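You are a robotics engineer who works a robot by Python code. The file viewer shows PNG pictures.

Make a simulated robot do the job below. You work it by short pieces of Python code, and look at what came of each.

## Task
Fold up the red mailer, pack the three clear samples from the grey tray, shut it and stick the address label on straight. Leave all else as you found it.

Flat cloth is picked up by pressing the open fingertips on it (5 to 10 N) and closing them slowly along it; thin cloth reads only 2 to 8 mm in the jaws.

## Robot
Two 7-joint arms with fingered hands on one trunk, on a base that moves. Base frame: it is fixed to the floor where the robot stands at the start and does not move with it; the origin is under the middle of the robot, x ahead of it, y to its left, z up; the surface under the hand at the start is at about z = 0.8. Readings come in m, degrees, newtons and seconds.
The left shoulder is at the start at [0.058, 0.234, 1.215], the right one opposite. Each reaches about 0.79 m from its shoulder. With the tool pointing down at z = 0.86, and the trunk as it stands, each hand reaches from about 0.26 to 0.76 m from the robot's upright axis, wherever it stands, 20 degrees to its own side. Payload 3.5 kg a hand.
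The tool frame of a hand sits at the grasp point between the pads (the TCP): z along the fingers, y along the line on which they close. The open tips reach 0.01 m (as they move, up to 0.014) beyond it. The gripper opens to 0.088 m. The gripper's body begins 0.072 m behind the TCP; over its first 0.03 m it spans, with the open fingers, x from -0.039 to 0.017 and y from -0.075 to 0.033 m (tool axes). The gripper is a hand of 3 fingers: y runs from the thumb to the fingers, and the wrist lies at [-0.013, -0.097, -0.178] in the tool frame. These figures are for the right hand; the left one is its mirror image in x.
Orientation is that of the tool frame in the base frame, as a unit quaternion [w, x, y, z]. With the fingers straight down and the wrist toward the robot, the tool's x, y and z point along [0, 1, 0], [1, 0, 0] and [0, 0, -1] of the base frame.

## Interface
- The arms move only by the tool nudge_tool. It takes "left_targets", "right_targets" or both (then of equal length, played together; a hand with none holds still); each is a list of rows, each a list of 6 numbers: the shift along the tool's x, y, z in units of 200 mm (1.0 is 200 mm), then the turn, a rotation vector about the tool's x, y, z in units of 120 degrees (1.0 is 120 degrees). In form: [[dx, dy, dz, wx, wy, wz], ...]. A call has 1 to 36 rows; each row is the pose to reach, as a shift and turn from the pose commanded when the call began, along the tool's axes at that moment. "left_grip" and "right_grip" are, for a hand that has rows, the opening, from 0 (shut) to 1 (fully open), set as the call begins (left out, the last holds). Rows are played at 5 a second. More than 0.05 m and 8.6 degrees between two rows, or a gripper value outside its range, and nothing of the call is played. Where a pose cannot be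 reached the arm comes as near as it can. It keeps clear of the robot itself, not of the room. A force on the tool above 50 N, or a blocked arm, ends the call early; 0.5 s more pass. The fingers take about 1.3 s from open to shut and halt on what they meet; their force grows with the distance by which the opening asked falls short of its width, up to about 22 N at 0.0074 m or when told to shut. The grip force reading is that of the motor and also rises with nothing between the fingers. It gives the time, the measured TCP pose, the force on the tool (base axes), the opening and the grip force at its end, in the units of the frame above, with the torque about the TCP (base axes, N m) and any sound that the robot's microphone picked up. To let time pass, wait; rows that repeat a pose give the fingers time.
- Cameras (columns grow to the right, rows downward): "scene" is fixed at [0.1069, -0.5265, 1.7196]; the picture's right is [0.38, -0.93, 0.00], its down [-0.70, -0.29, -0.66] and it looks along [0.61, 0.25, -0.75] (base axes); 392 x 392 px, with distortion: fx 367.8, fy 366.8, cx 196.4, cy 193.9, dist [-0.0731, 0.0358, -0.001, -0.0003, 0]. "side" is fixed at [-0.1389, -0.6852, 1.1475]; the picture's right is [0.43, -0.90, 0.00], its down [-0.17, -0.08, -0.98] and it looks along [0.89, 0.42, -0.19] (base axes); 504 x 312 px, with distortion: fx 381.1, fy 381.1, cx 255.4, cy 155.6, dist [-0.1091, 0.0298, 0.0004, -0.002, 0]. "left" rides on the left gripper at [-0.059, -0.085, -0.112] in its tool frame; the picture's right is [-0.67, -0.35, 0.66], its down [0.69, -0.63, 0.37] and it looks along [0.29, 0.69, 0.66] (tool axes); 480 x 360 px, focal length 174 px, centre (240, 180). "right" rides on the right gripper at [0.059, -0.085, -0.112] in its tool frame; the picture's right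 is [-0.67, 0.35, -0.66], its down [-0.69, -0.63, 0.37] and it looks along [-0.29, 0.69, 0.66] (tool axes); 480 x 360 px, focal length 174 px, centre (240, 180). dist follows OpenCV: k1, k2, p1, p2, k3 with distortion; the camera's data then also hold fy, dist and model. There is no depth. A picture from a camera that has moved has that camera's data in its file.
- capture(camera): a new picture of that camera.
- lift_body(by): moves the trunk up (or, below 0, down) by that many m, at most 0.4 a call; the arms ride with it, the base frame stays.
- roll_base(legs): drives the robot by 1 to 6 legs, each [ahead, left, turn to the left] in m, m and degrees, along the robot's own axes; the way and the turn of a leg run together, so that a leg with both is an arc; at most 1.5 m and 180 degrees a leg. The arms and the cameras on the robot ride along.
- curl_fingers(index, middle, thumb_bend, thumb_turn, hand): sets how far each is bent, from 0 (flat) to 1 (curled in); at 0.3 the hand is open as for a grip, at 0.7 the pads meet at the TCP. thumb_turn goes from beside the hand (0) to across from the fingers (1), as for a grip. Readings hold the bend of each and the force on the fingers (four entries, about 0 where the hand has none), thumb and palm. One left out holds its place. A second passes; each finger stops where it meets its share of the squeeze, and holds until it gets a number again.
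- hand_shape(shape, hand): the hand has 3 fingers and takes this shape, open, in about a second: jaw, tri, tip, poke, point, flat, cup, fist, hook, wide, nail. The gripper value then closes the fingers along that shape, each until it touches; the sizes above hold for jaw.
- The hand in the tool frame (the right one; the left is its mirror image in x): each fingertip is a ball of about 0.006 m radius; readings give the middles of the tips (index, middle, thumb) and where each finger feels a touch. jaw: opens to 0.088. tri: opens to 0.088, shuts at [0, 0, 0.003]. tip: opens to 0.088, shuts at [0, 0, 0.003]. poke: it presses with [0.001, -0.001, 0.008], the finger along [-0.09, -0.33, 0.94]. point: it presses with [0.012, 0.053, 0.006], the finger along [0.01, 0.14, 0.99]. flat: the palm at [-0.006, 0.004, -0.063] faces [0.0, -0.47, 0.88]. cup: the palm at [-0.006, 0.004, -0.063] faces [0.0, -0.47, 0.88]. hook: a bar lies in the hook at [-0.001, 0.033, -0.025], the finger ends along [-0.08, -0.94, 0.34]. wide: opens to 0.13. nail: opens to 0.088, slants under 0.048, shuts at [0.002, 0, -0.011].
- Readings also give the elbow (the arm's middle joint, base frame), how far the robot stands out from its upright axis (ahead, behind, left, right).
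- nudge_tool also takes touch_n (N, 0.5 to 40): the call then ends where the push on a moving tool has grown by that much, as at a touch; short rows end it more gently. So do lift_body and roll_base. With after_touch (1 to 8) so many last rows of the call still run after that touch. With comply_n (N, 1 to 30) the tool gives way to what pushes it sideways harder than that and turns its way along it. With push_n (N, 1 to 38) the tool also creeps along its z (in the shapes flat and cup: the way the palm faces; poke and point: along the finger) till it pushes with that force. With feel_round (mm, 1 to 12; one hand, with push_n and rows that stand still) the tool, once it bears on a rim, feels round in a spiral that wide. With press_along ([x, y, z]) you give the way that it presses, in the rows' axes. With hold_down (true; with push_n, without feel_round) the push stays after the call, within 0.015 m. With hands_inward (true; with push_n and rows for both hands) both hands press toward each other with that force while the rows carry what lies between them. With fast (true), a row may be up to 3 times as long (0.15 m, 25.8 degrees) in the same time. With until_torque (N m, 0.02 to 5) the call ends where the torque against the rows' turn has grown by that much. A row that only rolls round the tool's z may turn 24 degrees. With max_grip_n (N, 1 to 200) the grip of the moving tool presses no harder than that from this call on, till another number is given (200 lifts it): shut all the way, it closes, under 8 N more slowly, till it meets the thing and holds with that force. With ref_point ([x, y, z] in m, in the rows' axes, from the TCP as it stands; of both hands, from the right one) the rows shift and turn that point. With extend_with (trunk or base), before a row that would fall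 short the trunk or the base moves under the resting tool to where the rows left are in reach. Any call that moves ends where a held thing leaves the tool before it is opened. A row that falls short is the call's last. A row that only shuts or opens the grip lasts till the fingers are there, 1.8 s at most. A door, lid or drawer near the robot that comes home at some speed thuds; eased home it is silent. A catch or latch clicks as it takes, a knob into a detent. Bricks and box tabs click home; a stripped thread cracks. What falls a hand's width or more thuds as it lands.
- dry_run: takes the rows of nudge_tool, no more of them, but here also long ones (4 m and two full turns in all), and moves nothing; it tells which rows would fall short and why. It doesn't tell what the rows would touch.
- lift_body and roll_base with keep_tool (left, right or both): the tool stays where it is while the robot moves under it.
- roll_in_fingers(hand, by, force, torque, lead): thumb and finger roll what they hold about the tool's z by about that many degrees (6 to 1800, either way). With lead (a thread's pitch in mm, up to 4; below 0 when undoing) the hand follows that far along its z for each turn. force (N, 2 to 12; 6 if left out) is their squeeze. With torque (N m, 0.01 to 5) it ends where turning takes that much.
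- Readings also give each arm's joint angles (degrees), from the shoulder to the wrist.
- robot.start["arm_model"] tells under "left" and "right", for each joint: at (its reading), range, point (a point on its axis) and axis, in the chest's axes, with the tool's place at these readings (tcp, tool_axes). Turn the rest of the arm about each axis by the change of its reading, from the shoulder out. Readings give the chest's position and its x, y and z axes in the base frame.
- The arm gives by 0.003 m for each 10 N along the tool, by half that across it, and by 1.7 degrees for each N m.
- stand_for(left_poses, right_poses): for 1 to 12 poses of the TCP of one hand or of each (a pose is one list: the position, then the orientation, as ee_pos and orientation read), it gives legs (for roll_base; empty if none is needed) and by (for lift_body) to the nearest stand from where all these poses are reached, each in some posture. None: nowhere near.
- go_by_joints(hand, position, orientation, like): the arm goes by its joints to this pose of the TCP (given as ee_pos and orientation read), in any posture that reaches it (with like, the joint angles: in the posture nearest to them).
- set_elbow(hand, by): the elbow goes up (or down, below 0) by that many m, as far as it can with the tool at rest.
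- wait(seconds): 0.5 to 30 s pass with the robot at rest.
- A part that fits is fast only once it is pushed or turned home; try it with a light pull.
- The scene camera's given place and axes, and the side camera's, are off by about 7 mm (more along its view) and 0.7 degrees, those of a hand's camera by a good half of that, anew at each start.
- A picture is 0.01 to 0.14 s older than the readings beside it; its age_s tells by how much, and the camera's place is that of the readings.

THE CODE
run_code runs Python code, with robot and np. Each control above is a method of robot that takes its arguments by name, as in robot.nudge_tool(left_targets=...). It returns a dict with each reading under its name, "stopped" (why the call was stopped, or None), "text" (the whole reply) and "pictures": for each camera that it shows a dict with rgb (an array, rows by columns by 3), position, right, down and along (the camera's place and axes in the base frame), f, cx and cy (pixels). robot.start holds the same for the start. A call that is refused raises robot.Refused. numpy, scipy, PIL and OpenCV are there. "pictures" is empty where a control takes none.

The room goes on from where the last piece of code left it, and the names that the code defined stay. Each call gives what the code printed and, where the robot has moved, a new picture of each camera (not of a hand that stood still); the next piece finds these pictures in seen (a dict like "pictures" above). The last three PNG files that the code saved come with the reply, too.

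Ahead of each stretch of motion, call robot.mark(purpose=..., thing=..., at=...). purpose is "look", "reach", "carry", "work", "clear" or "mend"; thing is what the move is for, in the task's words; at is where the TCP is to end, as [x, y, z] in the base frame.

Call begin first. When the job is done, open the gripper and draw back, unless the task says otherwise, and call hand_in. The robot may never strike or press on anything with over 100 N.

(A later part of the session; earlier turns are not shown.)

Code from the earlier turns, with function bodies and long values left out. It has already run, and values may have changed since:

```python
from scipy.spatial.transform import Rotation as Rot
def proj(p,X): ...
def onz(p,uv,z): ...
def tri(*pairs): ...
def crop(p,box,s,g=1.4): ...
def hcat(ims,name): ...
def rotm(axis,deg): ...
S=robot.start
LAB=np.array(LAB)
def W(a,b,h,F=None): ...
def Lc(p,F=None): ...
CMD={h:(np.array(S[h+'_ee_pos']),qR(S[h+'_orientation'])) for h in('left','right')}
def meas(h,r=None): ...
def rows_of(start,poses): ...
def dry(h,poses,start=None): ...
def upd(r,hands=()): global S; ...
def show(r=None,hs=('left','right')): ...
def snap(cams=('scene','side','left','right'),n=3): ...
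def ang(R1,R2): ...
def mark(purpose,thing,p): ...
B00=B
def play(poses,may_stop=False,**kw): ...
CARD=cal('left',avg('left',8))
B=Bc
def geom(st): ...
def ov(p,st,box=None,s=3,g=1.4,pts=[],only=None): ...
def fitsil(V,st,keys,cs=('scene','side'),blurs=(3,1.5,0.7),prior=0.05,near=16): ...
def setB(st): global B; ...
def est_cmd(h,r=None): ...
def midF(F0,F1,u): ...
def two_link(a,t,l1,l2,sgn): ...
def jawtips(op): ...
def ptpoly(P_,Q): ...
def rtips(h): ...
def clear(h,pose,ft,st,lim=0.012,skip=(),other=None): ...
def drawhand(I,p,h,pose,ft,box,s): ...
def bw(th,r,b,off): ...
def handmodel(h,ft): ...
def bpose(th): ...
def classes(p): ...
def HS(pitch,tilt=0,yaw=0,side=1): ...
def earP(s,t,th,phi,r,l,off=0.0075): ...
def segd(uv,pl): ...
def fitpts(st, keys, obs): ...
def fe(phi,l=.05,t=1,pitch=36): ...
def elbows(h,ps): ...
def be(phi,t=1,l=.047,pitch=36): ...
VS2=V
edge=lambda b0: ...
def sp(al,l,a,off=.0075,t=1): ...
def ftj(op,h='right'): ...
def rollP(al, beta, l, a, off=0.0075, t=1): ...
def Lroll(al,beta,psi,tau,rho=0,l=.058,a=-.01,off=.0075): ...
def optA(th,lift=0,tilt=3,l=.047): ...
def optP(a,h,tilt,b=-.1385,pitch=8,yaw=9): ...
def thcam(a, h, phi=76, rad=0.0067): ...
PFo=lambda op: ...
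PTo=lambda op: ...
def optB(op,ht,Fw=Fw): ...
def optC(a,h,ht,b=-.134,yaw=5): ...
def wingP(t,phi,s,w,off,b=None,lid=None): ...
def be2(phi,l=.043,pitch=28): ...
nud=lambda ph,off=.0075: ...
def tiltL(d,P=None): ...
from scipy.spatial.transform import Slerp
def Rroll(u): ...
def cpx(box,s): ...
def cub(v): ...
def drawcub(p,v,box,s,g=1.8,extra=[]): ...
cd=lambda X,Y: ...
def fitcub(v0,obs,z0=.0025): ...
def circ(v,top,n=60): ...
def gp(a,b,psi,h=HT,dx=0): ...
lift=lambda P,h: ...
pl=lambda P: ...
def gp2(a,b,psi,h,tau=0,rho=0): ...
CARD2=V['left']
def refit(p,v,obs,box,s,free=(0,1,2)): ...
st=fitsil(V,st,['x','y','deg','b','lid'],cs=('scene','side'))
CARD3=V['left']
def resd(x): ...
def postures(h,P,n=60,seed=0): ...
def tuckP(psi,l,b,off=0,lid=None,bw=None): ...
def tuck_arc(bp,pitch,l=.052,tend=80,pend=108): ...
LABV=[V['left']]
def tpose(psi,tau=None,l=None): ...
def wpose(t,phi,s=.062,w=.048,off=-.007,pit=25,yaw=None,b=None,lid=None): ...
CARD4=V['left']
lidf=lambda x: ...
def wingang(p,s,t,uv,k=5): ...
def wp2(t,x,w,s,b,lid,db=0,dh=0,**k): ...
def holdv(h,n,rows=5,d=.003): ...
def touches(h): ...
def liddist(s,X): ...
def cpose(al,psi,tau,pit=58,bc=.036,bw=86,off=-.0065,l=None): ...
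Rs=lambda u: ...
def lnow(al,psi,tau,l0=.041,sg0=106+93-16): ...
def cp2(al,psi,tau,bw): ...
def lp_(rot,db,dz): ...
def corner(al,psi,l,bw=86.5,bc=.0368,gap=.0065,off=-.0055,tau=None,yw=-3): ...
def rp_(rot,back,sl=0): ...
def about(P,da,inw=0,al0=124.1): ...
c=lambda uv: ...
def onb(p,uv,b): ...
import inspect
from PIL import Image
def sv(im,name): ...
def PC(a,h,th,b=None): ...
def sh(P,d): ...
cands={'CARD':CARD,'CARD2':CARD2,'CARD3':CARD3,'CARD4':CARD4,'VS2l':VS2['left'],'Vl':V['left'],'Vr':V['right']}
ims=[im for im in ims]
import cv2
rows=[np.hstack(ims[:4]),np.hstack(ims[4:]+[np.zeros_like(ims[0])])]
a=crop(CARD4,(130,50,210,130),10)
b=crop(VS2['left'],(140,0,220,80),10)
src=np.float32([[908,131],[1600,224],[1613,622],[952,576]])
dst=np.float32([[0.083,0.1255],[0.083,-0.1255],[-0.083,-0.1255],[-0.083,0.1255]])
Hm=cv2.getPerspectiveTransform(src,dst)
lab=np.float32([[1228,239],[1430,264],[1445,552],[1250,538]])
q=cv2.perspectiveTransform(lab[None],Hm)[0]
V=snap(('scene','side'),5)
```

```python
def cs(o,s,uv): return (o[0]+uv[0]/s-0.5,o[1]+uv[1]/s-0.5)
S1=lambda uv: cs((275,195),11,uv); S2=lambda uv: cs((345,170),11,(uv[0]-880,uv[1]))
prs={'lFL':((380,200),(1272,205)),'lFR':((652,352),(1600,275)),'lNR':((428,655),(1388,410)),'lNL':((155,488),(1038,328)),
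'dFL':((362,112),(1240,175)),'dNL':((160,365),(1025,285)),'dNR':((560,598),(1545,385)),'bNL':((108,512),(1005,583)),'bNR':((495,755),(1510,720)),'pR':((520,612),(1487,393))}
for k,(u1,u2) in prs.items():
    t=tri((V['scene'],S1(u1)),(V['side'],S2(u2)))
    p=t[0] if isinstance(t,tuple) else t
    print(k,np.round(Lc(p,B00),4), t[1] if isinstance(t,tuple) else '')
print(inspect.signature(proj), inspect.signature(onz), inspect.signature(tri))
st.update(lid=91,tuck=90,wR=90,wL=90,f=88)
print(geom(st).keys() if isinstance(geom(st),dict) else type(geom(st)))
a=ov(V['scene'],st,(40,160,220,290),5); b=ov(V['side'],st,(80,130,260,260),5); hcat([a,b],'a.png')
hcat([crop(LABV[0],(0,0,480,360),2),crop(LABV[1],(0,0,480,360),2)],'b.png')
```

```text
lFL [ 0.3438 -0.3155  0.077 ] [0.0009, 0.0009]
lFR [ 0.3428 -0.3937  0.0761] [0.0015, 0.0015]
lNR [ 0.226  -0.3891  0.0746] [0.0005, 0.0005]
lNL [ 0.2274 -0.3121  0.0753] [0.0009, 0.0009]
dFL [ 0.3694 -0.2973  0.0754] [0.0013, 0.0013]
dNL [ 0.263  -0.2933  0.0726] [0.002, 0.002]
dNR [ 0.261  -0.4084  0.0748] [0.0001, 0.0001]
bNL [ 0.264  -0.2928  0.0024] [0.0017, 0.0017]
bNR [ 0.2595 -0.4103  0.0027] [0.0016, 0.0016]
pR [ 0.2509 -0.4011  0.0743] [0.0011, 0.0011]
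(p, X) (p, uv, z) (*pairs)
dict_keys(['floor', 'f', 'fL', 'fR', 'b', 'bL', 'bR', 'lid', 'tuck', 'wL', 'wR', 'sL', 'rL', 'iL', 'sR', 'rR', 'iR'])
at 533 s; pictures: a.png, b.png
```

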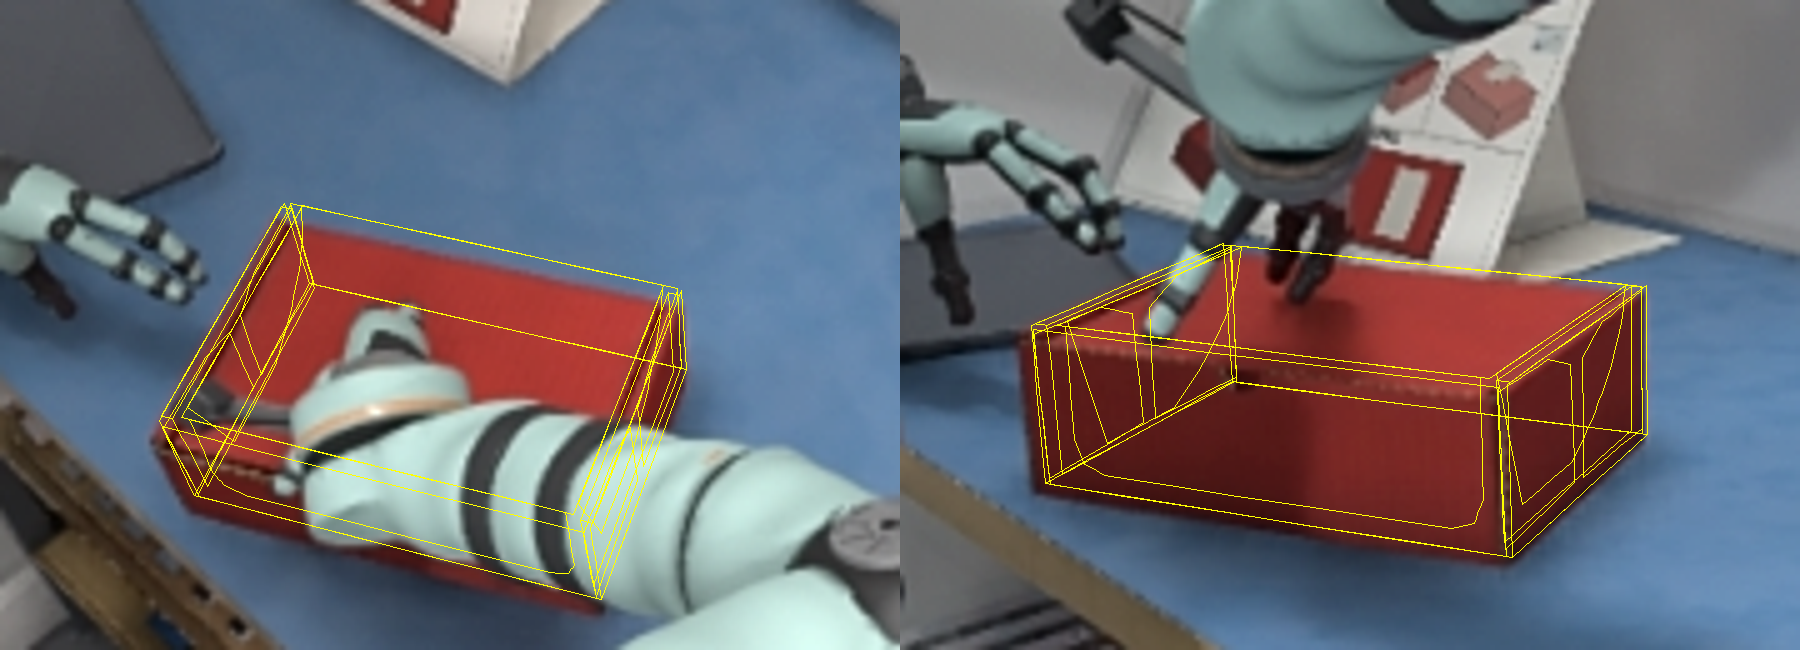

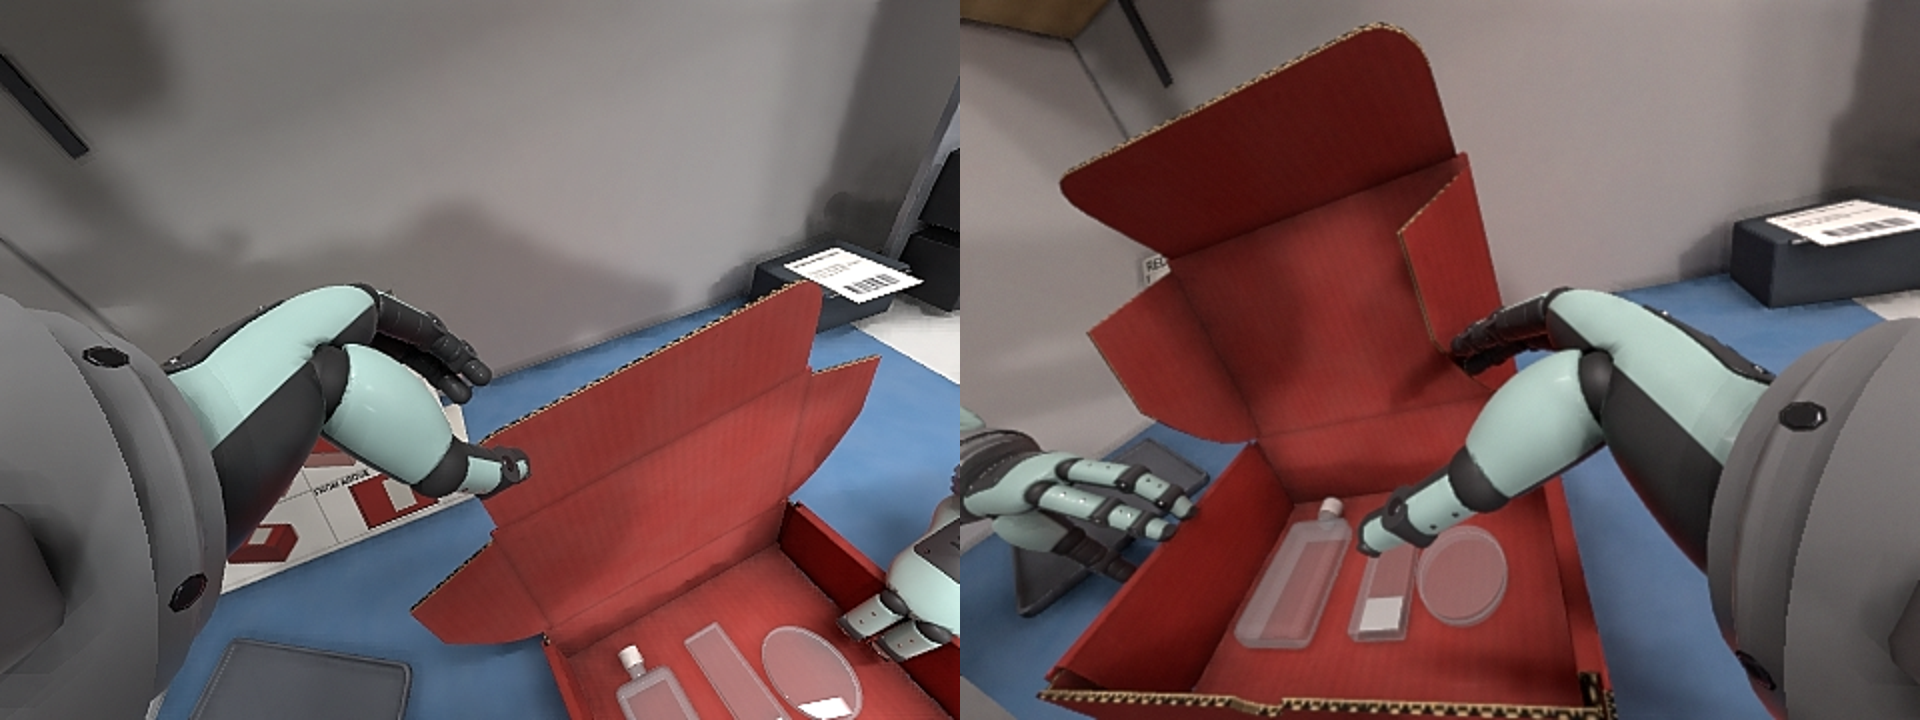

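```python
st.update(x=0.563,y=-0.125)
s1=fitsil(V,st,['x','y','deg'])
s1=s1[0] if isinstance(s1,tuple) else s1
print({k:round(float(s1[k]),4) for k in ('x','y','deg')})
a=ov(V['scene'],s1,(40,160,220,290),5,only=['f','sR','rR','rL','lid']); b=ov(V['side'],s1,(80,130,260,260),5,only=['f','sR','rR','rL','lid']); hcat([a,b],'a.png')
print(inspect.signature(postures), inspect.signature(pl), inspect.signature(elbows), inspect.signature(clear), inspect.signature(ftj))
print({k:S[k] for k in S if k not in('text','pictures')} if isinstance(S,dict) else S)
print(robot.start['arm_model']['right'])
```

```text
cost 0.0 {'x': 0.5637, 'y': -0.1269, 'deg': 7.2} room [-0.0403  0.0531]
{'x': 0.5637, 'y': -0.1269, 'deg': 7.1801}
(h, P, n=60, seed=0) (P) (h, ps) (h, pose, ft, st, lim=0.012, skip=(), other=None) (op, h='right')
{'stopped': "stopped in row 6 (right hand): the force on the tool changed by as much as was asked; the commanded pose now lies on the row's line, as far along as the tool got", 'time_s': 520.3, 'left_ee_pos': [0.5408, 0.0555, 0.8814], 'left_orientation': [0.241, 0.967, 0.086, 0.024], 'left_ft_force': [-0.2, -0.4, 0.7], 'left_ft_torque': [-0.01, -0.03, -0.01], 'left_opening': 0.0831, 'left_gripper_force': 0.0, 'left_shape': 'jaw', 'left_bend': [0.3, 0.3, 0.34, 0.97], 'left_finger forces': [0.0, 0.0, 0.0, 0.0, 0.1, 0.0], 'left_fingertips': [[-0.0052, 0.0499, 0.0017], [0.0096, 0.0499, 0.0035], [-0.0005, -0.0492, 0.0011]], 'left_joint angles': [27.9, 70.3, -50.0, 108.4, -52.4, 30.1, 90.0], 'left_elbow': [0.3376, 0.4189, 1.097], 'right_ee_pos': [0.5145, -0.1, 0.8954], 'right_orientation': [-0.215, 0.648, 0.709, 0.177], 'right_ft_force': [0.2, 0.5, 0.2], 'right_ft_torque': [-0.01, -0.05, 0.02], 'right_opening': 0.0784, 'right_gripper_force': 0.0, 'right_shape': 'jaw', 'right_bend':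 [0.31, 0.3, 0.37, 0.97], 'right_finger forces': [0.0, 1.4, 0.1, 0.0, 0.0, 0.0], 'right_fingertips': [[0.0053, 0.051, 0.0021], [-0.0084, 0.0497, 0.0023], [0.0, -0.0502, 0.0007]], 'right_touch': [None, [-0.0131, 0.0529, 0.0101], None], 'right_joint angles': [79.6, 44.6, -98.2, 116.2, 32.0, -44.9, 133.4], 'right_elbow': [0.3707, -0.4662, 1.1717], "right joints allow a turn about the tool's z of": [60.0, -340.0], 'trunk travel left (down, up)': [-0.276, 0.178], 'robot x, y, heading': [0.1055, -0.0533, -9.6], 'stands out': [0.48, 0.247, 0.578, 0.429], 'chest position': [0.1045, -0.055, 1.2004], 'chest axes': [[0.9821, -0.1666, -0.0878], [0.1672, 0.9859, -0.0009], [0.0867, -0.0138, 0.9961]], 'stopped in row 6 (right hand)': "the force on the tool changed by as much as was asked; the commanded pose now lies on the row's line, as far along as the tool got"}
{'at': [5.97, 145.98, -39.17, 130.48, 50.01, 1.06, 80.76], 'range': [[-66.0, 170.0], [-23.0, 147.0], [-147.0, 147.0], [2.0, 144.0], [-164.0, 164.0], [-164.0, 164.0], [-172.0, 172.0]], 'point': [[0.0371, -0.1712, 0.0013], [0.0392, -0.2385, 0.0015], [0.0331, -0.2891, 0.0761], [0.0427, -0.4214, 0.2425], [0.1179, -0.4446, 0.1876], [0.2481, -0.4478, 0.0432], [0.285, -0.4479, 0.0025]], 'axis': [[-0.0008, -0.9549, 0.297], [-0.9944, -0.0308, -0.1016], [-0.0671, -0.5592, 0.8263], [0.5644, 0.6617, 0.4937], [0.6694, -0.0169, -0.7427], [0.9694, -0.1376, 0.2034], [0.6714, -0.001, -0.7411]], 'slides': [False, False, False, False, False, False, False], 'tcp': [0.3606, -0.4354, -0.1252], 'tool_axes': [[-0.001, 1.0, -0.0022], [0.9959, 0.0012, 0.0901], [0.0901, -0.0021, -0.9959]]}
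at 533 s; pictures: a.png
```

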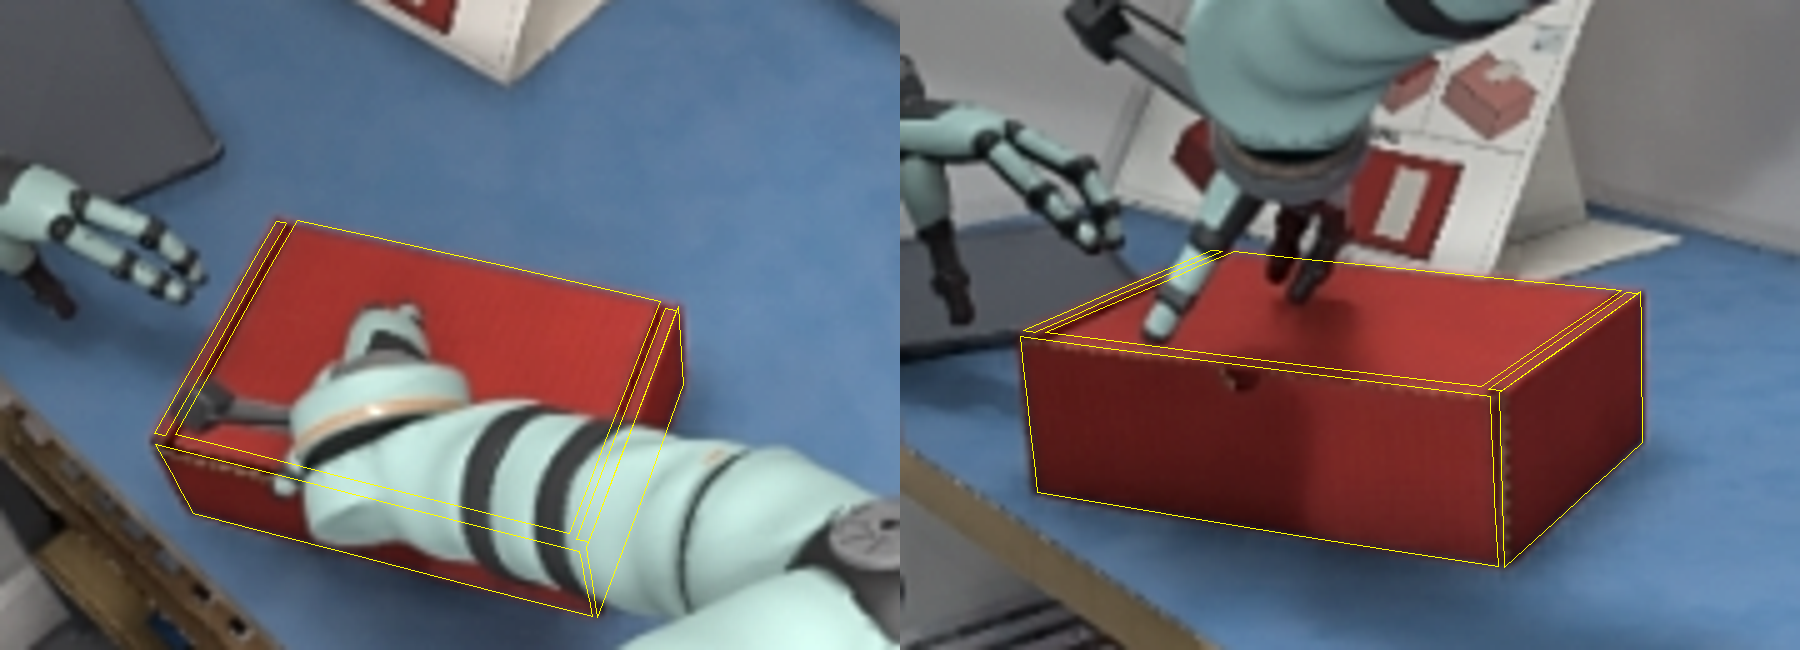

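```python
st.update(x=float(s1['x']),y=float(s1['y']),deg=float(s1['deg'])); setB(st)
def Rz(d): return rotm(np.array([0,0,1.]),d)
R_FB=np.array([[0,0,1],[-1,0,0],[0,-1,0]],float)  # cols: x=(0,-1,0), y=(0,0,-1), z=(1,0,0)
print(np.linalg.det(R_FB))
LN=W(0.228,-0.3505,0.074,B00); LH=-15.62-1.7
def pickP(dl,inn=0.006,back=0,dz=0):
    ax=Rz(LH)[:,0]
    return (LN+ax*(inn-back)+np.array([0,0,dz]), Rz(LH+dl)@R_FB)
def placeP(dl,th=13,inn=0.006,up_=0.0,db=0):
    far=W(0.0585,-0.020+db,0.081+up_,B)
    Rl=Rz(st['deg'])@rotm(np.array([0,1.,0]),th)
    return (far-Rl[:,0]*(0.117-inn), Rl@Rz(dl)@R_FB)
for dl in (-25,0,25):
    for nm,P in (('pick',pickP(dl)),('place',placeP(dl))):
        o=postures('right',P)
        print(dl,nm,np.round(P[0],3),len(o))
        for x in o[:40:4]: print('   ',x)
```

```text
1.0
-25 pick [ 0.719 -0.59   0.875] 54
    (array([-0.2031, -0.2231,  0.1972]), array([  47.9459222 ,    6.63566985,   30.72376652,   49.59934624,
        -20.9578231 ,  -47.78630541, -138.95261911]))
    (array([-0.1977, -0.3108,  0.2198]), array([  46.21034439,   28.66677355,  -21.02713978,   49.45595007,
         10.58944177,  -57.09172518, -104.93553268]))
    (array([-0.1825, -0.3371,  0.2558]), array([ 52.46024311,  38.05258061, -48.16308883,  49.89608874,
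        24.87446453, -56.49544695, -89.19806996]))
    (array([-0.161 , -0.1462,  0.2773]), array([ 73.91417888,  -4.30108909, 105.31758338,  50.28933519,
       -56.13831815, -19.96392236, 171.        ]))
    (array([-0.1609, -0.1462,  0.2775]), array([ 73.96427846,  -4.27755332, 105.44816723,  50.26219499,
       -56.28422572, -19.89870951, 171.        ]))
    (array([-0.1608, -0.1462,  0.2777]), array([ 74.00149789,  -4.26048953, 105.54446096,  50.2420949 ,
       -56.39166039, -19.85063519, 171.        ]))
    (array([-0.1557, -0.3391,  0.3134]), array([ 66.86973547,  43.88737599, -87.56085609,  50.37961838,
        40.9329934 , -50.31095784, -69.75173133]))
    (array([-0.1335, -0.1645,  0.3372]), array([ 86.97847795,   5.33738652, 145.73189418,  49.65748327,
       -11.27464834,  -3.6024821 ,  81.43631851]))
    (array([-0.1236, -0.2744,  0.3726]), array([  87.06525122,   33.64750676, -146.        ,   49.7661544 ,
         59.46301735,  -31.97554516,  -43.07239109]))
    (array([-0.2007, -0.3009,  0.2121]), array([ 45.27112604,  25.69312636, -13.84760076,  49.51776228,
       156.2212676 ,  56.70240506,  40.36096307]))
-25 place [ 0.517 -0.153  0.907] 24
    (array([-0.3535, -0.1835,  0.1106]), array([  19.15185583,   -2.78510419,  -46.74415495,  110.96853763,
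         15.24694632, -127.42886835,  -87.42446889]))
    (array([-0.4488, -0.1066,  0.1235]), array([   1.15993228,  -22.        ,  -36.29687182,  109.98126885,
        -16.28289992, -102.34367457, -121.44357946]))
    (array([-0.2007, -0.0353,  0.5096]), array([ 126.56979464,   -3.40539737, -133.72134248,  110.95439584,
         78.65542228,  -63.66929509,   -4.00247736]))
    (array([-0.2828, -0.2196,  0.1353]), array([ 32.07933735,   7.90550516, -56.27724387, 111.57120869,
       111.4902183 , 139.69511158,  10.51920853]))
    (array([-0.1289, -0.142 ,  0.428 ]), array([ 101.68115601,   14.62370923, -114.66704624,  111.9676233 ,
       -161.04179447,   98.15621797,  108.7010078 ]))
    (array([-0.135 , -0.1262,  0.4452]), array([ 105.8357997 ,   12.43416651, -118.0480422 ,  111.83447325,
       -156.4299232 ,   92.94937781,  114.24211317]))
0 pick [ 0.719 -0.59   0.875] 56
    (array([-0.2199, -0.2551,  0.1816]), array([ 42.54774168,  10.82961152,  34.49119604,  56.36467306,
        21.7192753 , -49.90386914, 170.98193886]))
    (array([-0.2138, -0.2365,  0.1861]), array([ 45.31653628,   7.18983362,  43.79370197,  56.57407757,
        18.37034451, -50.64266981, 164.1180909 ]))
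    (array([-0.2059, -0.2181,  0.1944]), array([ 48.95337153,   3.88782046,  54.05916653,  56.71948846,
        14.7324897 , -50.99141377, 156.54789585]))
    (array([-0.1893, -0.1911,  0.2168]), array([ 56.7650857 ,  -0.1578709 ,  73.07093292,  57.03226774,
         8.10764107, -50.66976738, 142.76438987]))
    (array([-0.2074, -0.3921,  0.2677]), array([  47.82397931,   49.00441691,  -51.05989056,   56.71605235,
         39.01984064,  -30.24760769, -124.13920417]))
    (array([-0.147 , -0.1711,  0.2935]), array([ 77.02000232,   2.04914005, 118.82008628,  56.83610069,
        -7.28330382, -45.0150257 , 108.32205144]))
    (array([-0.1714, -0.3846,  0.338 ]), array([ 67.73029844,  54.09159384, -97.38751307,  57.12913206,
        24.42013458, -19.73323439, -78.18092842]))
    (array([-0.167 , -0.3805,  0.345 ]), array([  70.14417134,   53.71764181, -102.75866288,   57.0935674 ,
         20.94319141,  -18.93389123,  -71.01406336]))
    (array([-0.1367, -0.3302,  0.3836]), array([  85.23720084,   44.909681  , -141.97454858,   56.48436609,
        -10.76593425,  -18.7331138 ,   -7.02856   ]))
    (array([-0.1937, -0.197 ,  0.2103]), array([ 54.66410685,   0.6003206 ,  68.22583329,  56.99376304,
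       163.        ,  50.88626981, -60.4951531 ]))
0 place [ 0.517 -0.153  0.907] 18
    (array([-0.3834, -0.2242,  0.0998]), array([  11.33735998,    2.97741256,  -37.73380388,  122.43164262,
         24.02744032, -107.51429616, -122.84737727]))
    (array([-0.3059, -0.2827,  0.1279]), array([  24.6075478 ,   17.96197332,  -48.8816601 ,  123.116342  ,
         35.40796929, -110.41282305, -100.13904315]))
    (array([-0.1228, -0.2675,  0.3703]), array([  84.03548762,   34.4714013 , -104.4290376 ,  124.08074238,
         49.81209275,  -89.50282087,  -43.00003202]))
    (array([-0.3395, -0.2607,  0.1118]), array([ 18.65794252,  11.93965027, -43.74062719, 122.86471317,
       139.94323149, 109.83305491,  -0.43589121]))
    (array([-0.2578, -0.3057,  0.1613]), array([ 34.19545607,  25.61663883, -57.46134832, 123.55993528,
       150.37934095, 109.60029755,  21.983845  ]))
25 pick [ 0.719 -0.59   0.875] 54
    (array([-0.191 , -0.2896,  0.2201]), array([ 49.69230235,  18.84003412,  49.59058984,  40.26241789,
        47.63776157, -65.86375393, 130.93130914]))
    (array([-0.1781, -0.2697,  0.2318]), array([ 55.17499394,  15.29906743,  68.4485302 ,  40.50759979,
        34.34337723, -69.24901528, 124.1918859 ]))
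    (array([-0.1657, -0.2569,  0.2481]), array([ 60.83544709,  13.84214757,  85.59214739,  40.72490716,
        21.92119133, -70.5543169 , 117.17528095]))
    (array([-0.1995, -0.3916,  0.2805]), array([ 50.88381919,  50.08946849, -54.10668365,  40.4051128 ,
       130.24708852, -27.78200231, 131.87237941]))
    (array([-0.1875, -0.3922,  0.3059]), array([ 58.28565707,  53.05432984, -78.01483282,  40.67377431,
       163.        , -22.06825282, 114.50567702]))
    (array([-0.1756, -0.3853,  0.3253]), array([  65.23202269,   53.26953331,  -98.48005096,   40.75418467,
       -162.27266295,  -21.34602431,   94.47480884]))
    (array([-0.1686, -0.3784,  0.3346]), array([  69.03592056,   52.37733193, -110.02482696,   40.60013998,
       -143.01618434,  -22.97790881,   84.67042416]))
    (array([-0.2088, -0.3401,  0.2215]), array([  43.09119242,   30.914837  ,   10.45203176,   39.89143333,
       -133.1114424 ,   53.28050103,  -67.83798536]))
    (array([-0.2104, -0.3693,  0.2405]), array([  43.52854527,   40.02769421,  -15.8340543 ,   39.88985972,
       -107.36021743,   42.45804748,  -60.35274083]))
    (array([-0.1657, -0.257 ,  0.248 ]), array([  60.80860132,   13.85314117,   85.53257195,   40.72854795,
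        163.        ,   70.56293864, -101.78502922]))
25 place [ 0.517 -0.153  0.907] 17
    (array([-0.4156, -0.1934,  0.0985]), array([   5.22602149,   -5.56054115,  -17.68243248,  123.12941453,
         47.92953364, -106.58840127, -163.53326127]))
    (array([-0.2128, -0.3833,  0.25  ]), array([  46.70542685,   46.73998178,  -67.15961512,  125.19014577,
         47.03310668,  -68.19689087, -110.03804159]))
    (array([-0.1254, -0.2242,  0.4893]), array([ 109.60261658,   31.78052596, -136.8653063 ,  124.33402978,
          6.18728171,  -48.38543891,  -26.51409994]))
    (array([-0.1241, -0.2365,  0.4825]), array([ 107.67226676,   33.83048565, -134.62193334,  124.45863429,
        163.        ,   48.065564  ,  123.76118171]))
    (array([-0.1324, -0.187 ,  0.5063]), array([ 114.78390394,   25.38107639, -142.88337654,  124.08384518,
        154.84271762,   50.01932181,  140.49806294]))
at 533 s; pictures: none, as the robot has not moved
```

```python
ax7=np.array([0,0.602,0.799]); ax7/=np.linalg.norm(ax7)
def swing_twist(R0,R1,sign):
    u0=R0@ax7; u1=R1@ax7
    k=np.cross(u0,u1); sw=np.degrees(np.arctan2(np.linalg.norm(k),u0@u1)); k/=np.linalg.norm(k)
    Rr=(rotm(k,sw)@R0).T@R1
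    tw=np.degrees(Rot.from_matrix(Rr).as_rotvec()@ax7)
    if sign<0 and tw>0: tw-=360
    if sign>0 and tw<0: tw+=360
    return (lambda s,t: rotm(k,sw*s)@R0@rotm(ax7,tw*t)),sw,tw
P0=CMD['right']
for dl in (0,12):
    Pg=pickP(dl,back=0.05)
    f,sw,tw=swing_twist(P0[1],Pg[1],-1); print(dl,sw,tw, Lc(P0[0],B00), Lc(Pg[0],B00))
from scipy.interpolate import CubicSpline
def path_to_label(dl,n):
    Pg=pickP(dl,back=0.05)
    Pl=sh(P0,(0,0,0.045))
    f,sw,tw=swing_twist(P0[1],Pg[1],-1)
    pts=np.array([Pl[0],W(-0.04,-0.06,0.18,B00),W(0.05,-0.24,0.16,B00),W(0.125,-0.335,0.10,B00),Pg[0]])
    csn=CubicSpline([0,0.25,0.6,0.85,1],pts)
    return [sh(P0,(0,0,0.015)),Pl]+[(csn(t),f(t,t)) for t in np.linspace(0,1,n+1)[1:]]
for dl in (0,12):
    ps=path_to_label(dl,32)
    print(max(ang(ps[i][1],ps[i+1][1]) for i in range(len(ps)-1)))
    print(dry('right',ps)['text'])
    try: print(elbows('right',ps[::4]+[ps[-1]]))
    except Exception as e: print('el',e)
```

```text
0 44.59869586841575 -187.2609809217082 [-0.0949  0.0658  0.0942] [ 0.184  -0.3492  0.074 ]
12 36.04521950321687 -196.0727241675883 [-0.0949  0.0658  0.0942] [ 0.184  -0.3492  0.074 ]
6.015441495718483
right hand would fall short: row 33 (row 33: the arm is stretched; short by 0.011 m and 219.0 degrees; another posture of the arm reaches the last pose; with extend_with the robot looks for a place from which the rows are in reach)
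right fingertips at the last pose, as now bent (base frame): [[0.67, -0.58, 0.824], [0.676, -0.567, 0.824], [0.671, -0.575, 0.924]]
[(array([ 0.37155043, -0.46457973,  1.18410329]), array([ 81.99456304,  45.63097115, -98.35051985, 116.99837519,
        34.45854541, -44.25189527, 132.84028883]), np.float64(3.726337063828972e-06)), (array([ 0.35753659, -0.47996967,  1.26274979]), array([  96.34125173,   53.9773388 , -105.62561346,  123.65138705,
         39.50093229,  -42.57861123,  119.0525388 ]), np.float64(8.491065516149279e-05)), (array([ 0.33048922, -0.49290944,  1.31304287]), array([ 107.26505412,   60.76384085, -116.56617994,  126.18426471,
         37.71184187,  -38.62596818,   98.23757538]), np.float64(6.5906737001539145e-06)), (array([ 0.30615356, -0.50133683,  1.34161106]), array([ 115.1676462 ,   65.19182064, -128.04392122,  126.18547827,
         32.10143131,  -35.01186642,   77.80590882]), np.float64(1.014514049190476e-05)), (array([ 0.2927562 , -0.50744442,  1.35024897]), array([ 118.54594735,   67.31161907, -138.05844008,  123.59525584,
         22.27093926,  -32.83260457,   60.27675121]), np.float64(5.479818349075133e-06)), (array([ 0.2933069 , -0.51251247,  1.34039523]), array([ 116.4174958 ,   67.33835649, -144.78743722,  117.97819605,
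          9.74107984,  -32.66204071,   46.25390791]), np.float64(1.6558820738348092e-06)), (array([ 0.30256942, -0.5195007 ,  1.30971265]), array([ 108.28137944,   66.2342809 , -145.74920448,  108.71919659,
         -0.2677859 ,  -33.87476007,   30.93554474]), np.float64(1.0082966811842457e-05)), (array([ 0.32408868, -0.51366026,  1.27094051]), array([  99.38408787,   61.02249865, -145.82757374,   95.53889344,
         -7.07478037,  -34.88216405,   17.20116328]), np.float64(1.1019851492625074e-05)), (array([ 0.35079026, -0.49320647,  1.22805142]), array([  91.92685239,   52.58409028, -145.85373742,   79.17885434,
         -6.79414167,  -33.30457239,   -0.69716365]), np.float64(5.551713749099302e-05)), (array([ 0.35773444, -0.48540618,  1.2173887 ]), array([  90.45633989,   50.02920641, -146.        ,   74.61485164,
         -5.40630947,  -32.18957394,   -6.37222268]), np.float64(3.1790040523630674e-06))]
6.229852881551426
right hand would fall short: row 32 (row 32: the arm is stretched; short by 0.01 m and 194.0 degrees; another posture of the arm reaches the last pose; with extend_with the robot looks for a place from which the rows are in reach)
right fingertips at the last pose, as now bent (base frame): [[0.672, -0.58, 0.824], [0.674, -0.566, 0.824], [0.671, -0.575, 0.924]]
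[(array([ 0.37155043, -0.46457973,  1.18410329]), array([ 81.99456304,  45.63097115, -98.35051985, 116.99837519,
        34.45854541, -44.25189527, 132.84028883]), np.float64(3.726337063828972e-06)), (array([ 0.35637029, -0.48161745,  1.26194559]), array([  96.08164628,   54.30455087, -105.68075691,  123.51282315,
         38.31470746,  -41.19085515,  118.11631325]), np.float64(8.879523174611342e-05)), (array([ 0.3273835 , -0.49703238,  1.3108995 ]), array([ 106.64539977,   61.65802557, -116.68546805,  125.95750658,
         34.54563101,  -35.61275672,   96.53575612]), np.float64(6.934902712879725e-06)), (array([ 0.30021022, -0.50852157,  1.33768234]), array([ 114.16671255,   66.89883714, -128.10024568,  125.87618148,
         26.47220332,  -30.54243121,   75.82300995]), np.float64(1.1166995301178271e-05)), (array([ 0.28224178, -0.51912732,  1.34330662]), array([ 116.8546662 ,   70.3003081 , -137.40770068,  123.09302453,
         13.81738277,  -27.0752695 ,   58.12045126]), np.float64(7.957703895179674e-06)), (array([ 0.27603688, -0.52992347,  1.32977452]), array([ 113.5703065 ,   72.05801165, -142.40679407,  117.08792588,
         -2.22587143,  -25.61538025,   44.14508562]), np.float64(3.680127789928298e-06)), (array([ 0.28308118, -0.53672282,  1.30098728]), array([ 105.36376282,   71.07334449, -143.2453734 ,  107.13645582,
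        -19.39090942,  -26.18723326,   34.23097316]), np.float64(5.7747529990690896e-06)), (array([ 0.30617956, -0.53012975,  1.26462423]), array([  96.67179182,   65.342464  , -143.82684226,   93.12781276,
        -32.81101982,  -28.61964435,   27.12006743]), np.float64(2.7116090935008348e-06)), (array([ 0.33809046, -0.50711458,  1.22361703]), array([  89.89198561,   55.67914561, -145.89173826,   75.96032433,
        -38.23012136,  -29.69763523,   17.30050433]), np.float64(1.0441513355891825e-05)), (array([ 0.34513433, -0.499959  ,  1.21274866]), array([  88.34390717,   53.16006136, -146.        ,   71.28764098,
        -38.70141532,  -28.8536901 ,   13.52628807]), np.float64(0.00011404937879912596))]
at 536 s; pictures: scene, side
```

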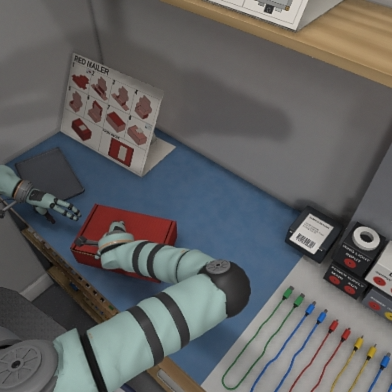

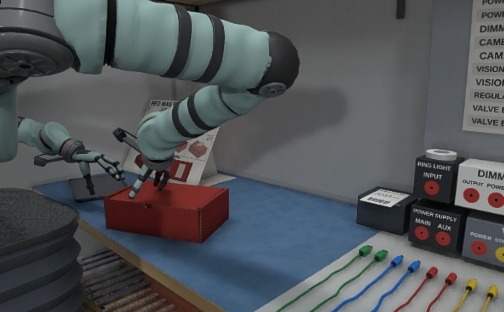

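```python
def rows_u(h,ps,P=None):
    p0,R0=CMD[h] if P is None else P
    out=[]; prev=np.zeros(3)
    for p,R in ps:
        rv=Rot.from_matrix(R0.T@R).as_rotvec(); n=np.linalg.norm(rv)
        if n>1e-6:
            c=[rv*(1+2*np.pi*k/n) for k in (-1,0,1)]
            rv=min(c,key=lambda v:np.linalg.norm(v-prev))
        prev=rv
        out.append([float(x) for x in np.r_[R0.T@(p-p0)/0.2,np.degrees(rv)/120]])
    return out
print(np.abs(np.array(rows_u('right',ps[:10]))-np.array(rows_of('right',ps[:10]))).max())
def interp(A,Bp,n):
    sl=Slerp([0,1],Rot.from_matrix([A[1],Bp[1]]))
    return [(A[0]+(Bp[0]-A[0])*t,sl(t).as_matrix()) for t in np.linspace(0,1,n+1)[1:]]
for dl in (0,12,22):
    ps=path_to_label(dl,16)
    seq=ps+[pickP(dl),pickP(dl,back=0.10,dz=0.01)]+interp(pickP(dl,back=0.10,dz=0.01),placeP(dl,up_=0.04),8)+[placeP(dl),sh(placeP(dl),-0.04*B.R[:,0])]
    print(dl,len(seq),robot.dry_run(right_targets=rows_u('right',seq))['text'])
```

```text
Traceback (most recent call last):
  File "code221", line 12, in <module>
    print(np.abs(np.array(rows_u('right',ps[:10]))-np.array(rows_of('right',ps[:10]))).max())
                                                            ~~~~~~~^^^^^^^^^^^^^^^^^
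  File "code10", line 6, in rows_of
    p0,R0=start
    ^^^^^
ValueError: too many values to unpack (expected 2)
at 536 s; pictures: none, as the robot has not moved
```

```python
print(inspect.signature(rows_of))
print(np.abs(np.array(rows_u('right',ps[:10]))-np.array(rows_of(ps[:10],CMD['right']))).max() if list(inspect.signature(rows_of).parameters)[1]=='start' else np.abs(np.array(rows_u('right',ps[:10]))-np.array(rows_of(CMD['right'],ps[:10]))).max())
def interp(A,Bp,n):
    sl=Slerp([0,1],Rot.from_matrix([A[1],Bp[1]]))
    return [(A[0]+(Bp[0]-A[0])*t,sl(t).as_matrix()) for t in np.linspace(0,1,n+1)[1:]]
for dl in (0,12,22):
    ps=path_to_label(dl,16)
    seq=ps+[pickP(dl),pickP(dl,back=0.10,dz=0.01)]+interp(pickP(dl,back=0.10,dz=0.01),placeP(dl,up_=0.04),8)+[placeP(dl),sh(placeP(dl),-0.04*B.R[:,0])]
    print(dl,len(seq),robot.dry_run(right_targets=rows_u('right',seq))['text'])
```

```text
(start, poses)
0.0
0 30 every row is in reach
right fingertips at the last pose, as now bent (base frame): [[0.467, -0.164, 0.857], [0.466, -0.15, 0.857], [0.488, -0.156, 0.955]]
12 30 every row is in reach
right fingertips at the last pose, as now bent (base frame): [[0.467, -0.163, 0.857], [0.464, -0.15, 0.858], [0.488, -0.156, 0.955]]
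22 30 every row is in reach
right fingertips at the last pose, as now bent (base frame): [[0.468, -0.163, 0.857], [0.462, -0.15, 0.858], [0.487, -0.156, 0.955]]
at 539 s; pictures: scene, side
```

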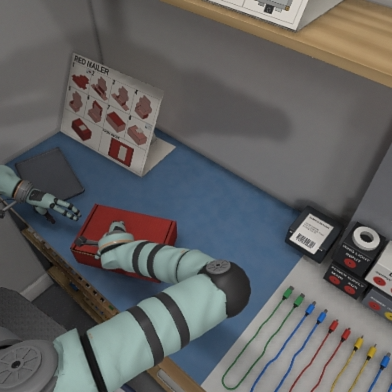

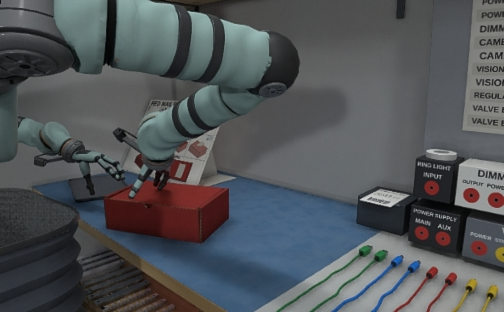

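```python
ps=path_to_label(0,28)
first=[sh(P0,(0,0,0.008)),sh(P0,(0,0,0.022)),sh(P0,(0,0,0.045))]
mark('clear','lid of the red mailer',first[-1][0])
r=play({'right':first})
show(hs=('right',))
V=snap()
hcat([crop(V['scene'],(40,160,220,290),5),crop(V['side'],(80,130,260,260),5)],'a.png')
hcat([crop(V['left'],(160,80,400,260),4),crop(V['right'],(100,110,420,350),3)],'b.png')
```

```text
t 541.9 stopped None
  >> right joints allow a turn about the tool's z of: [110.0, -350.0]
  right [-0.0462  0.0339  0.1389] cmd [-0.0455  0.0329  0.1392] F [ 0.1  0.9 -0.5] op 0.0776 ff [0.0, 0.0, 0.1, 0.0, 0.0, 0.0] q [86, 48, -97, 121, 40, -47, 133]
at 548 s; pictures: scene, right, side, a.png, b.png
```

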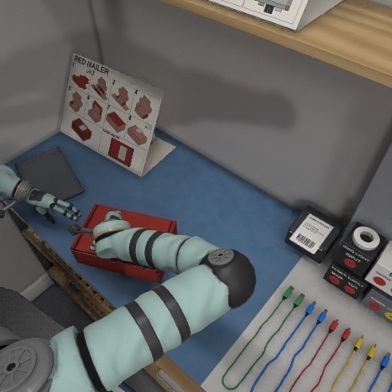

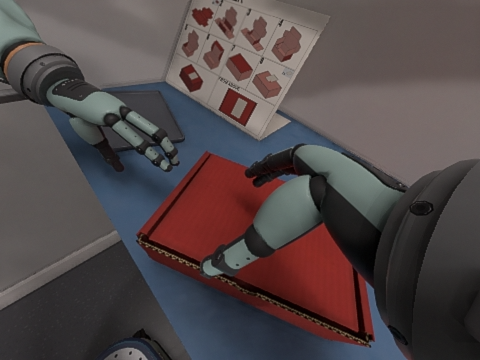

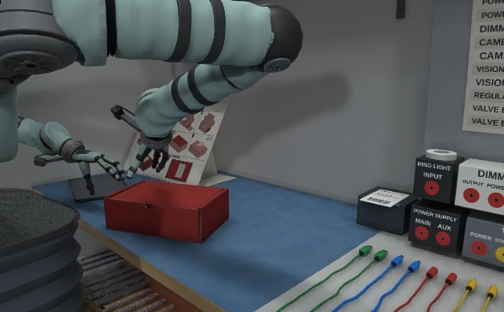

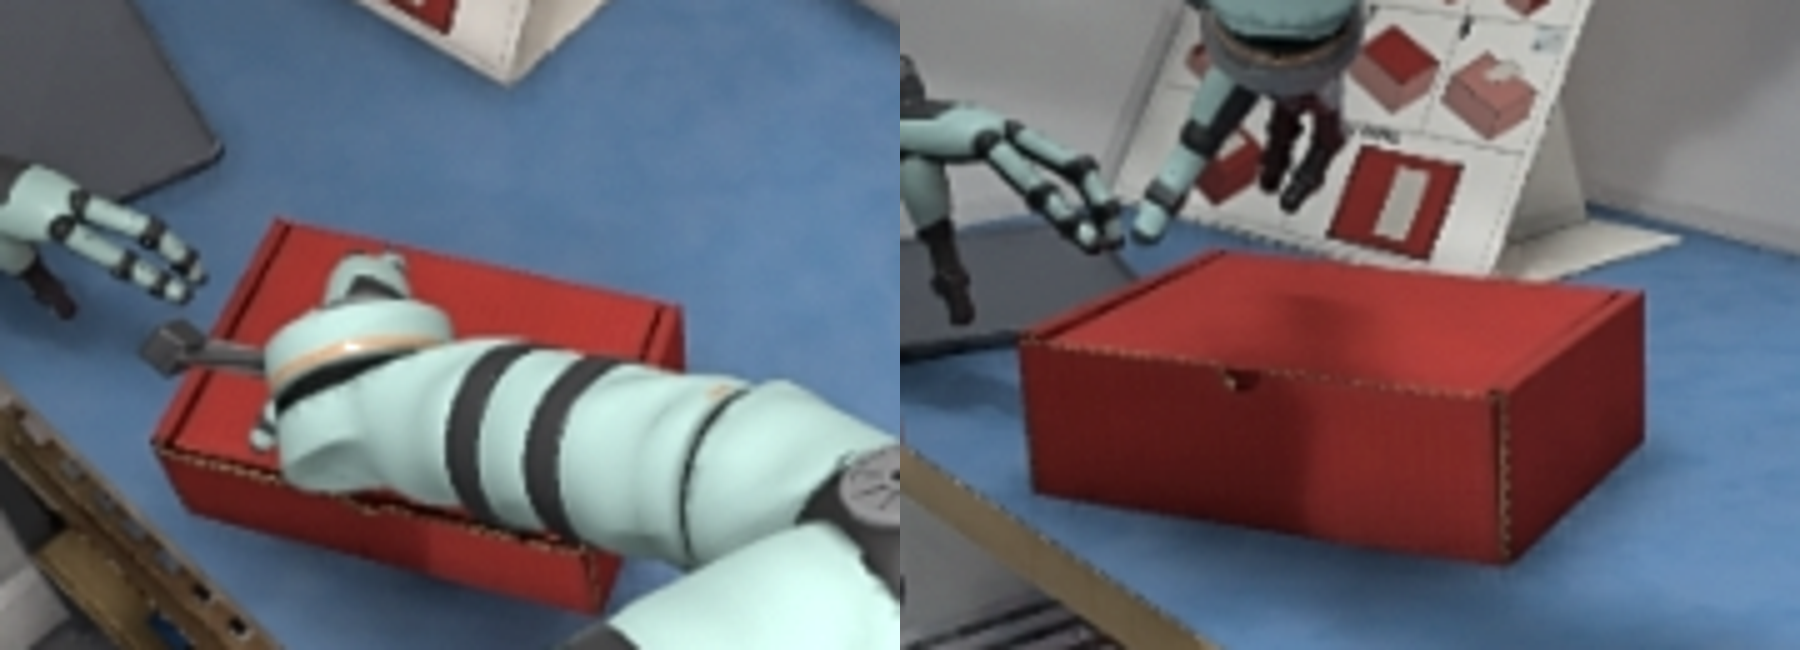

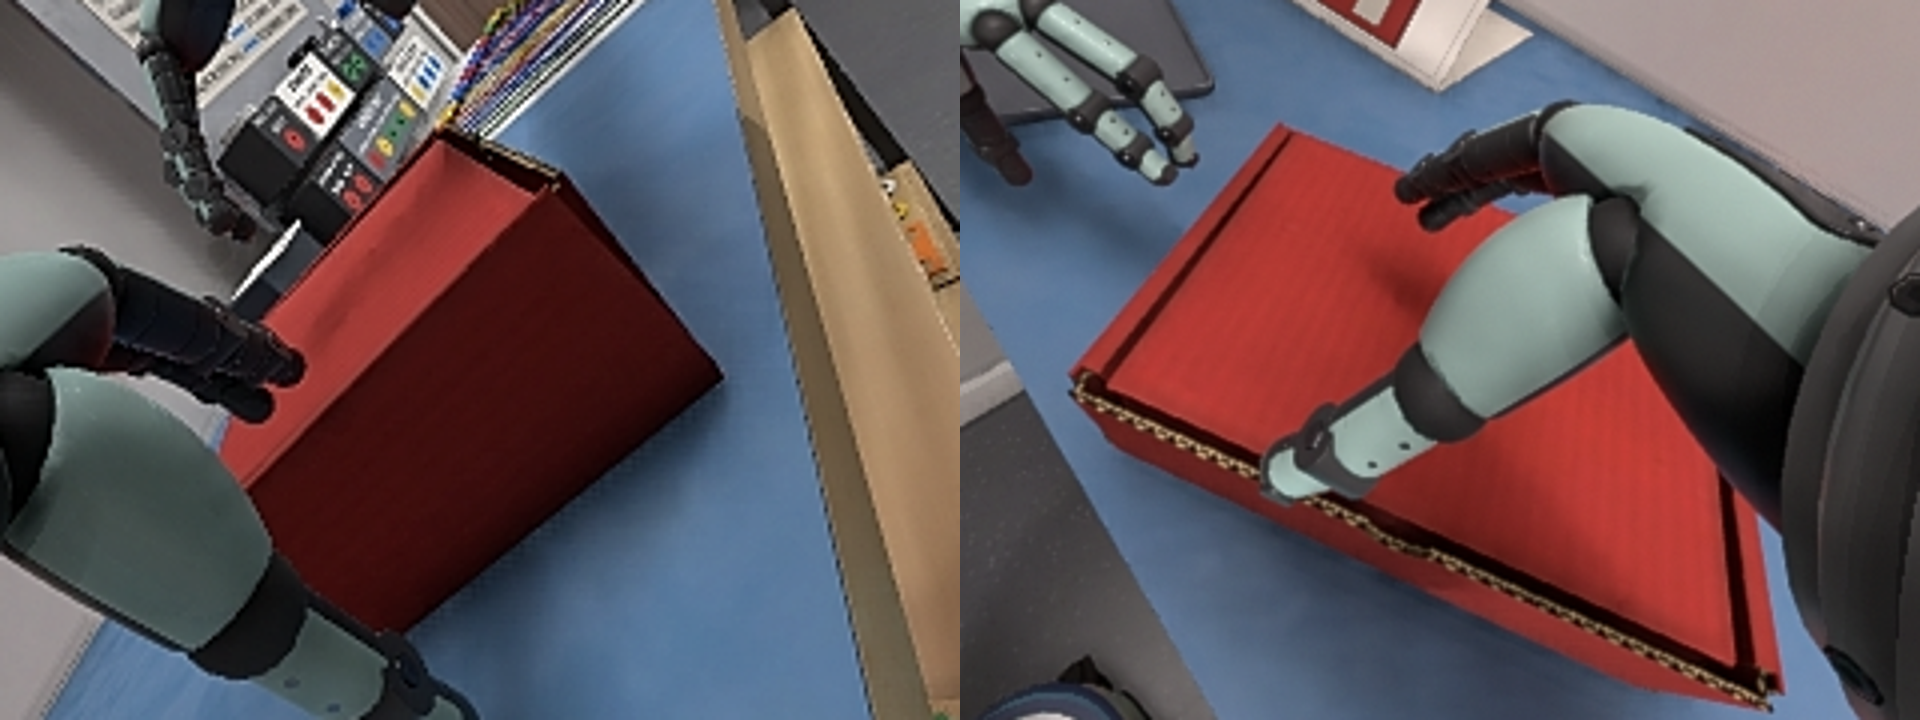

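```python
ps=path_to_label(0,27)[2:]
allp=[CMD['right']]+ps
print(len(ps),max(ang(allp[i][1],allp[i+1][1]) for i in range(len(ps))),max(np.linalg.norm(allp[i][0]-allp[i+1][0]) for i in range(len(ps))))
rows=rows_u('right',ps)
t=robot.dry_run(right_targets=rows)['text']; print(t)
assert t.startswith('every row')
mark('reach','address label',pickP(0)[0])
r=robot.nudge_tool(right_targets=rows,right_grip=0.4)
upd(r); CMD['right']=ps[-1]
show(hs=('right',))
print(Lc(meas('right')[0],B00), Lc(ps[-1][0],B00), ang(meas('right')[1],ps[-1][1]))
V=snap()
hcat([crop(V['scene'],(255,195,355,295),8),crop(V['side'],(300,150,425,250),8)],'a.png')
hcat([crop(V['right'],(0,0,480,360),3)],'b.png')
```

```text
27 7.129344800512621 0.02163206623959745
every row is in reach
right fingertips at the last pose, as now bent (base frame): [[0.671, -0.58, 0.824], [0.676, -0.567, 0.824], [0.671, -0.575, 0.924]]
t 556.3 stopped None
  >> right joints allow a turn about the tool's z of: [30.0, -130.0]
  right [ 0.051  -0.4589  0.0724] cmd [ 0.0509 -0.4578  0.074 ] F [-0.1 -0.4  0.1] op 0.0356 ff [0.0, 0.0, 0.1, 0.0, 0.1, 0.1] q [82, 58, -127, 76, 3, -31, -32]
[ 0.1846 -0.3502  0.0724] [ 0.184  -0.3492  0.074 ] 0.2659576770065369
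at 556 s; pictures: scene, right, side, a.png, b.png
```

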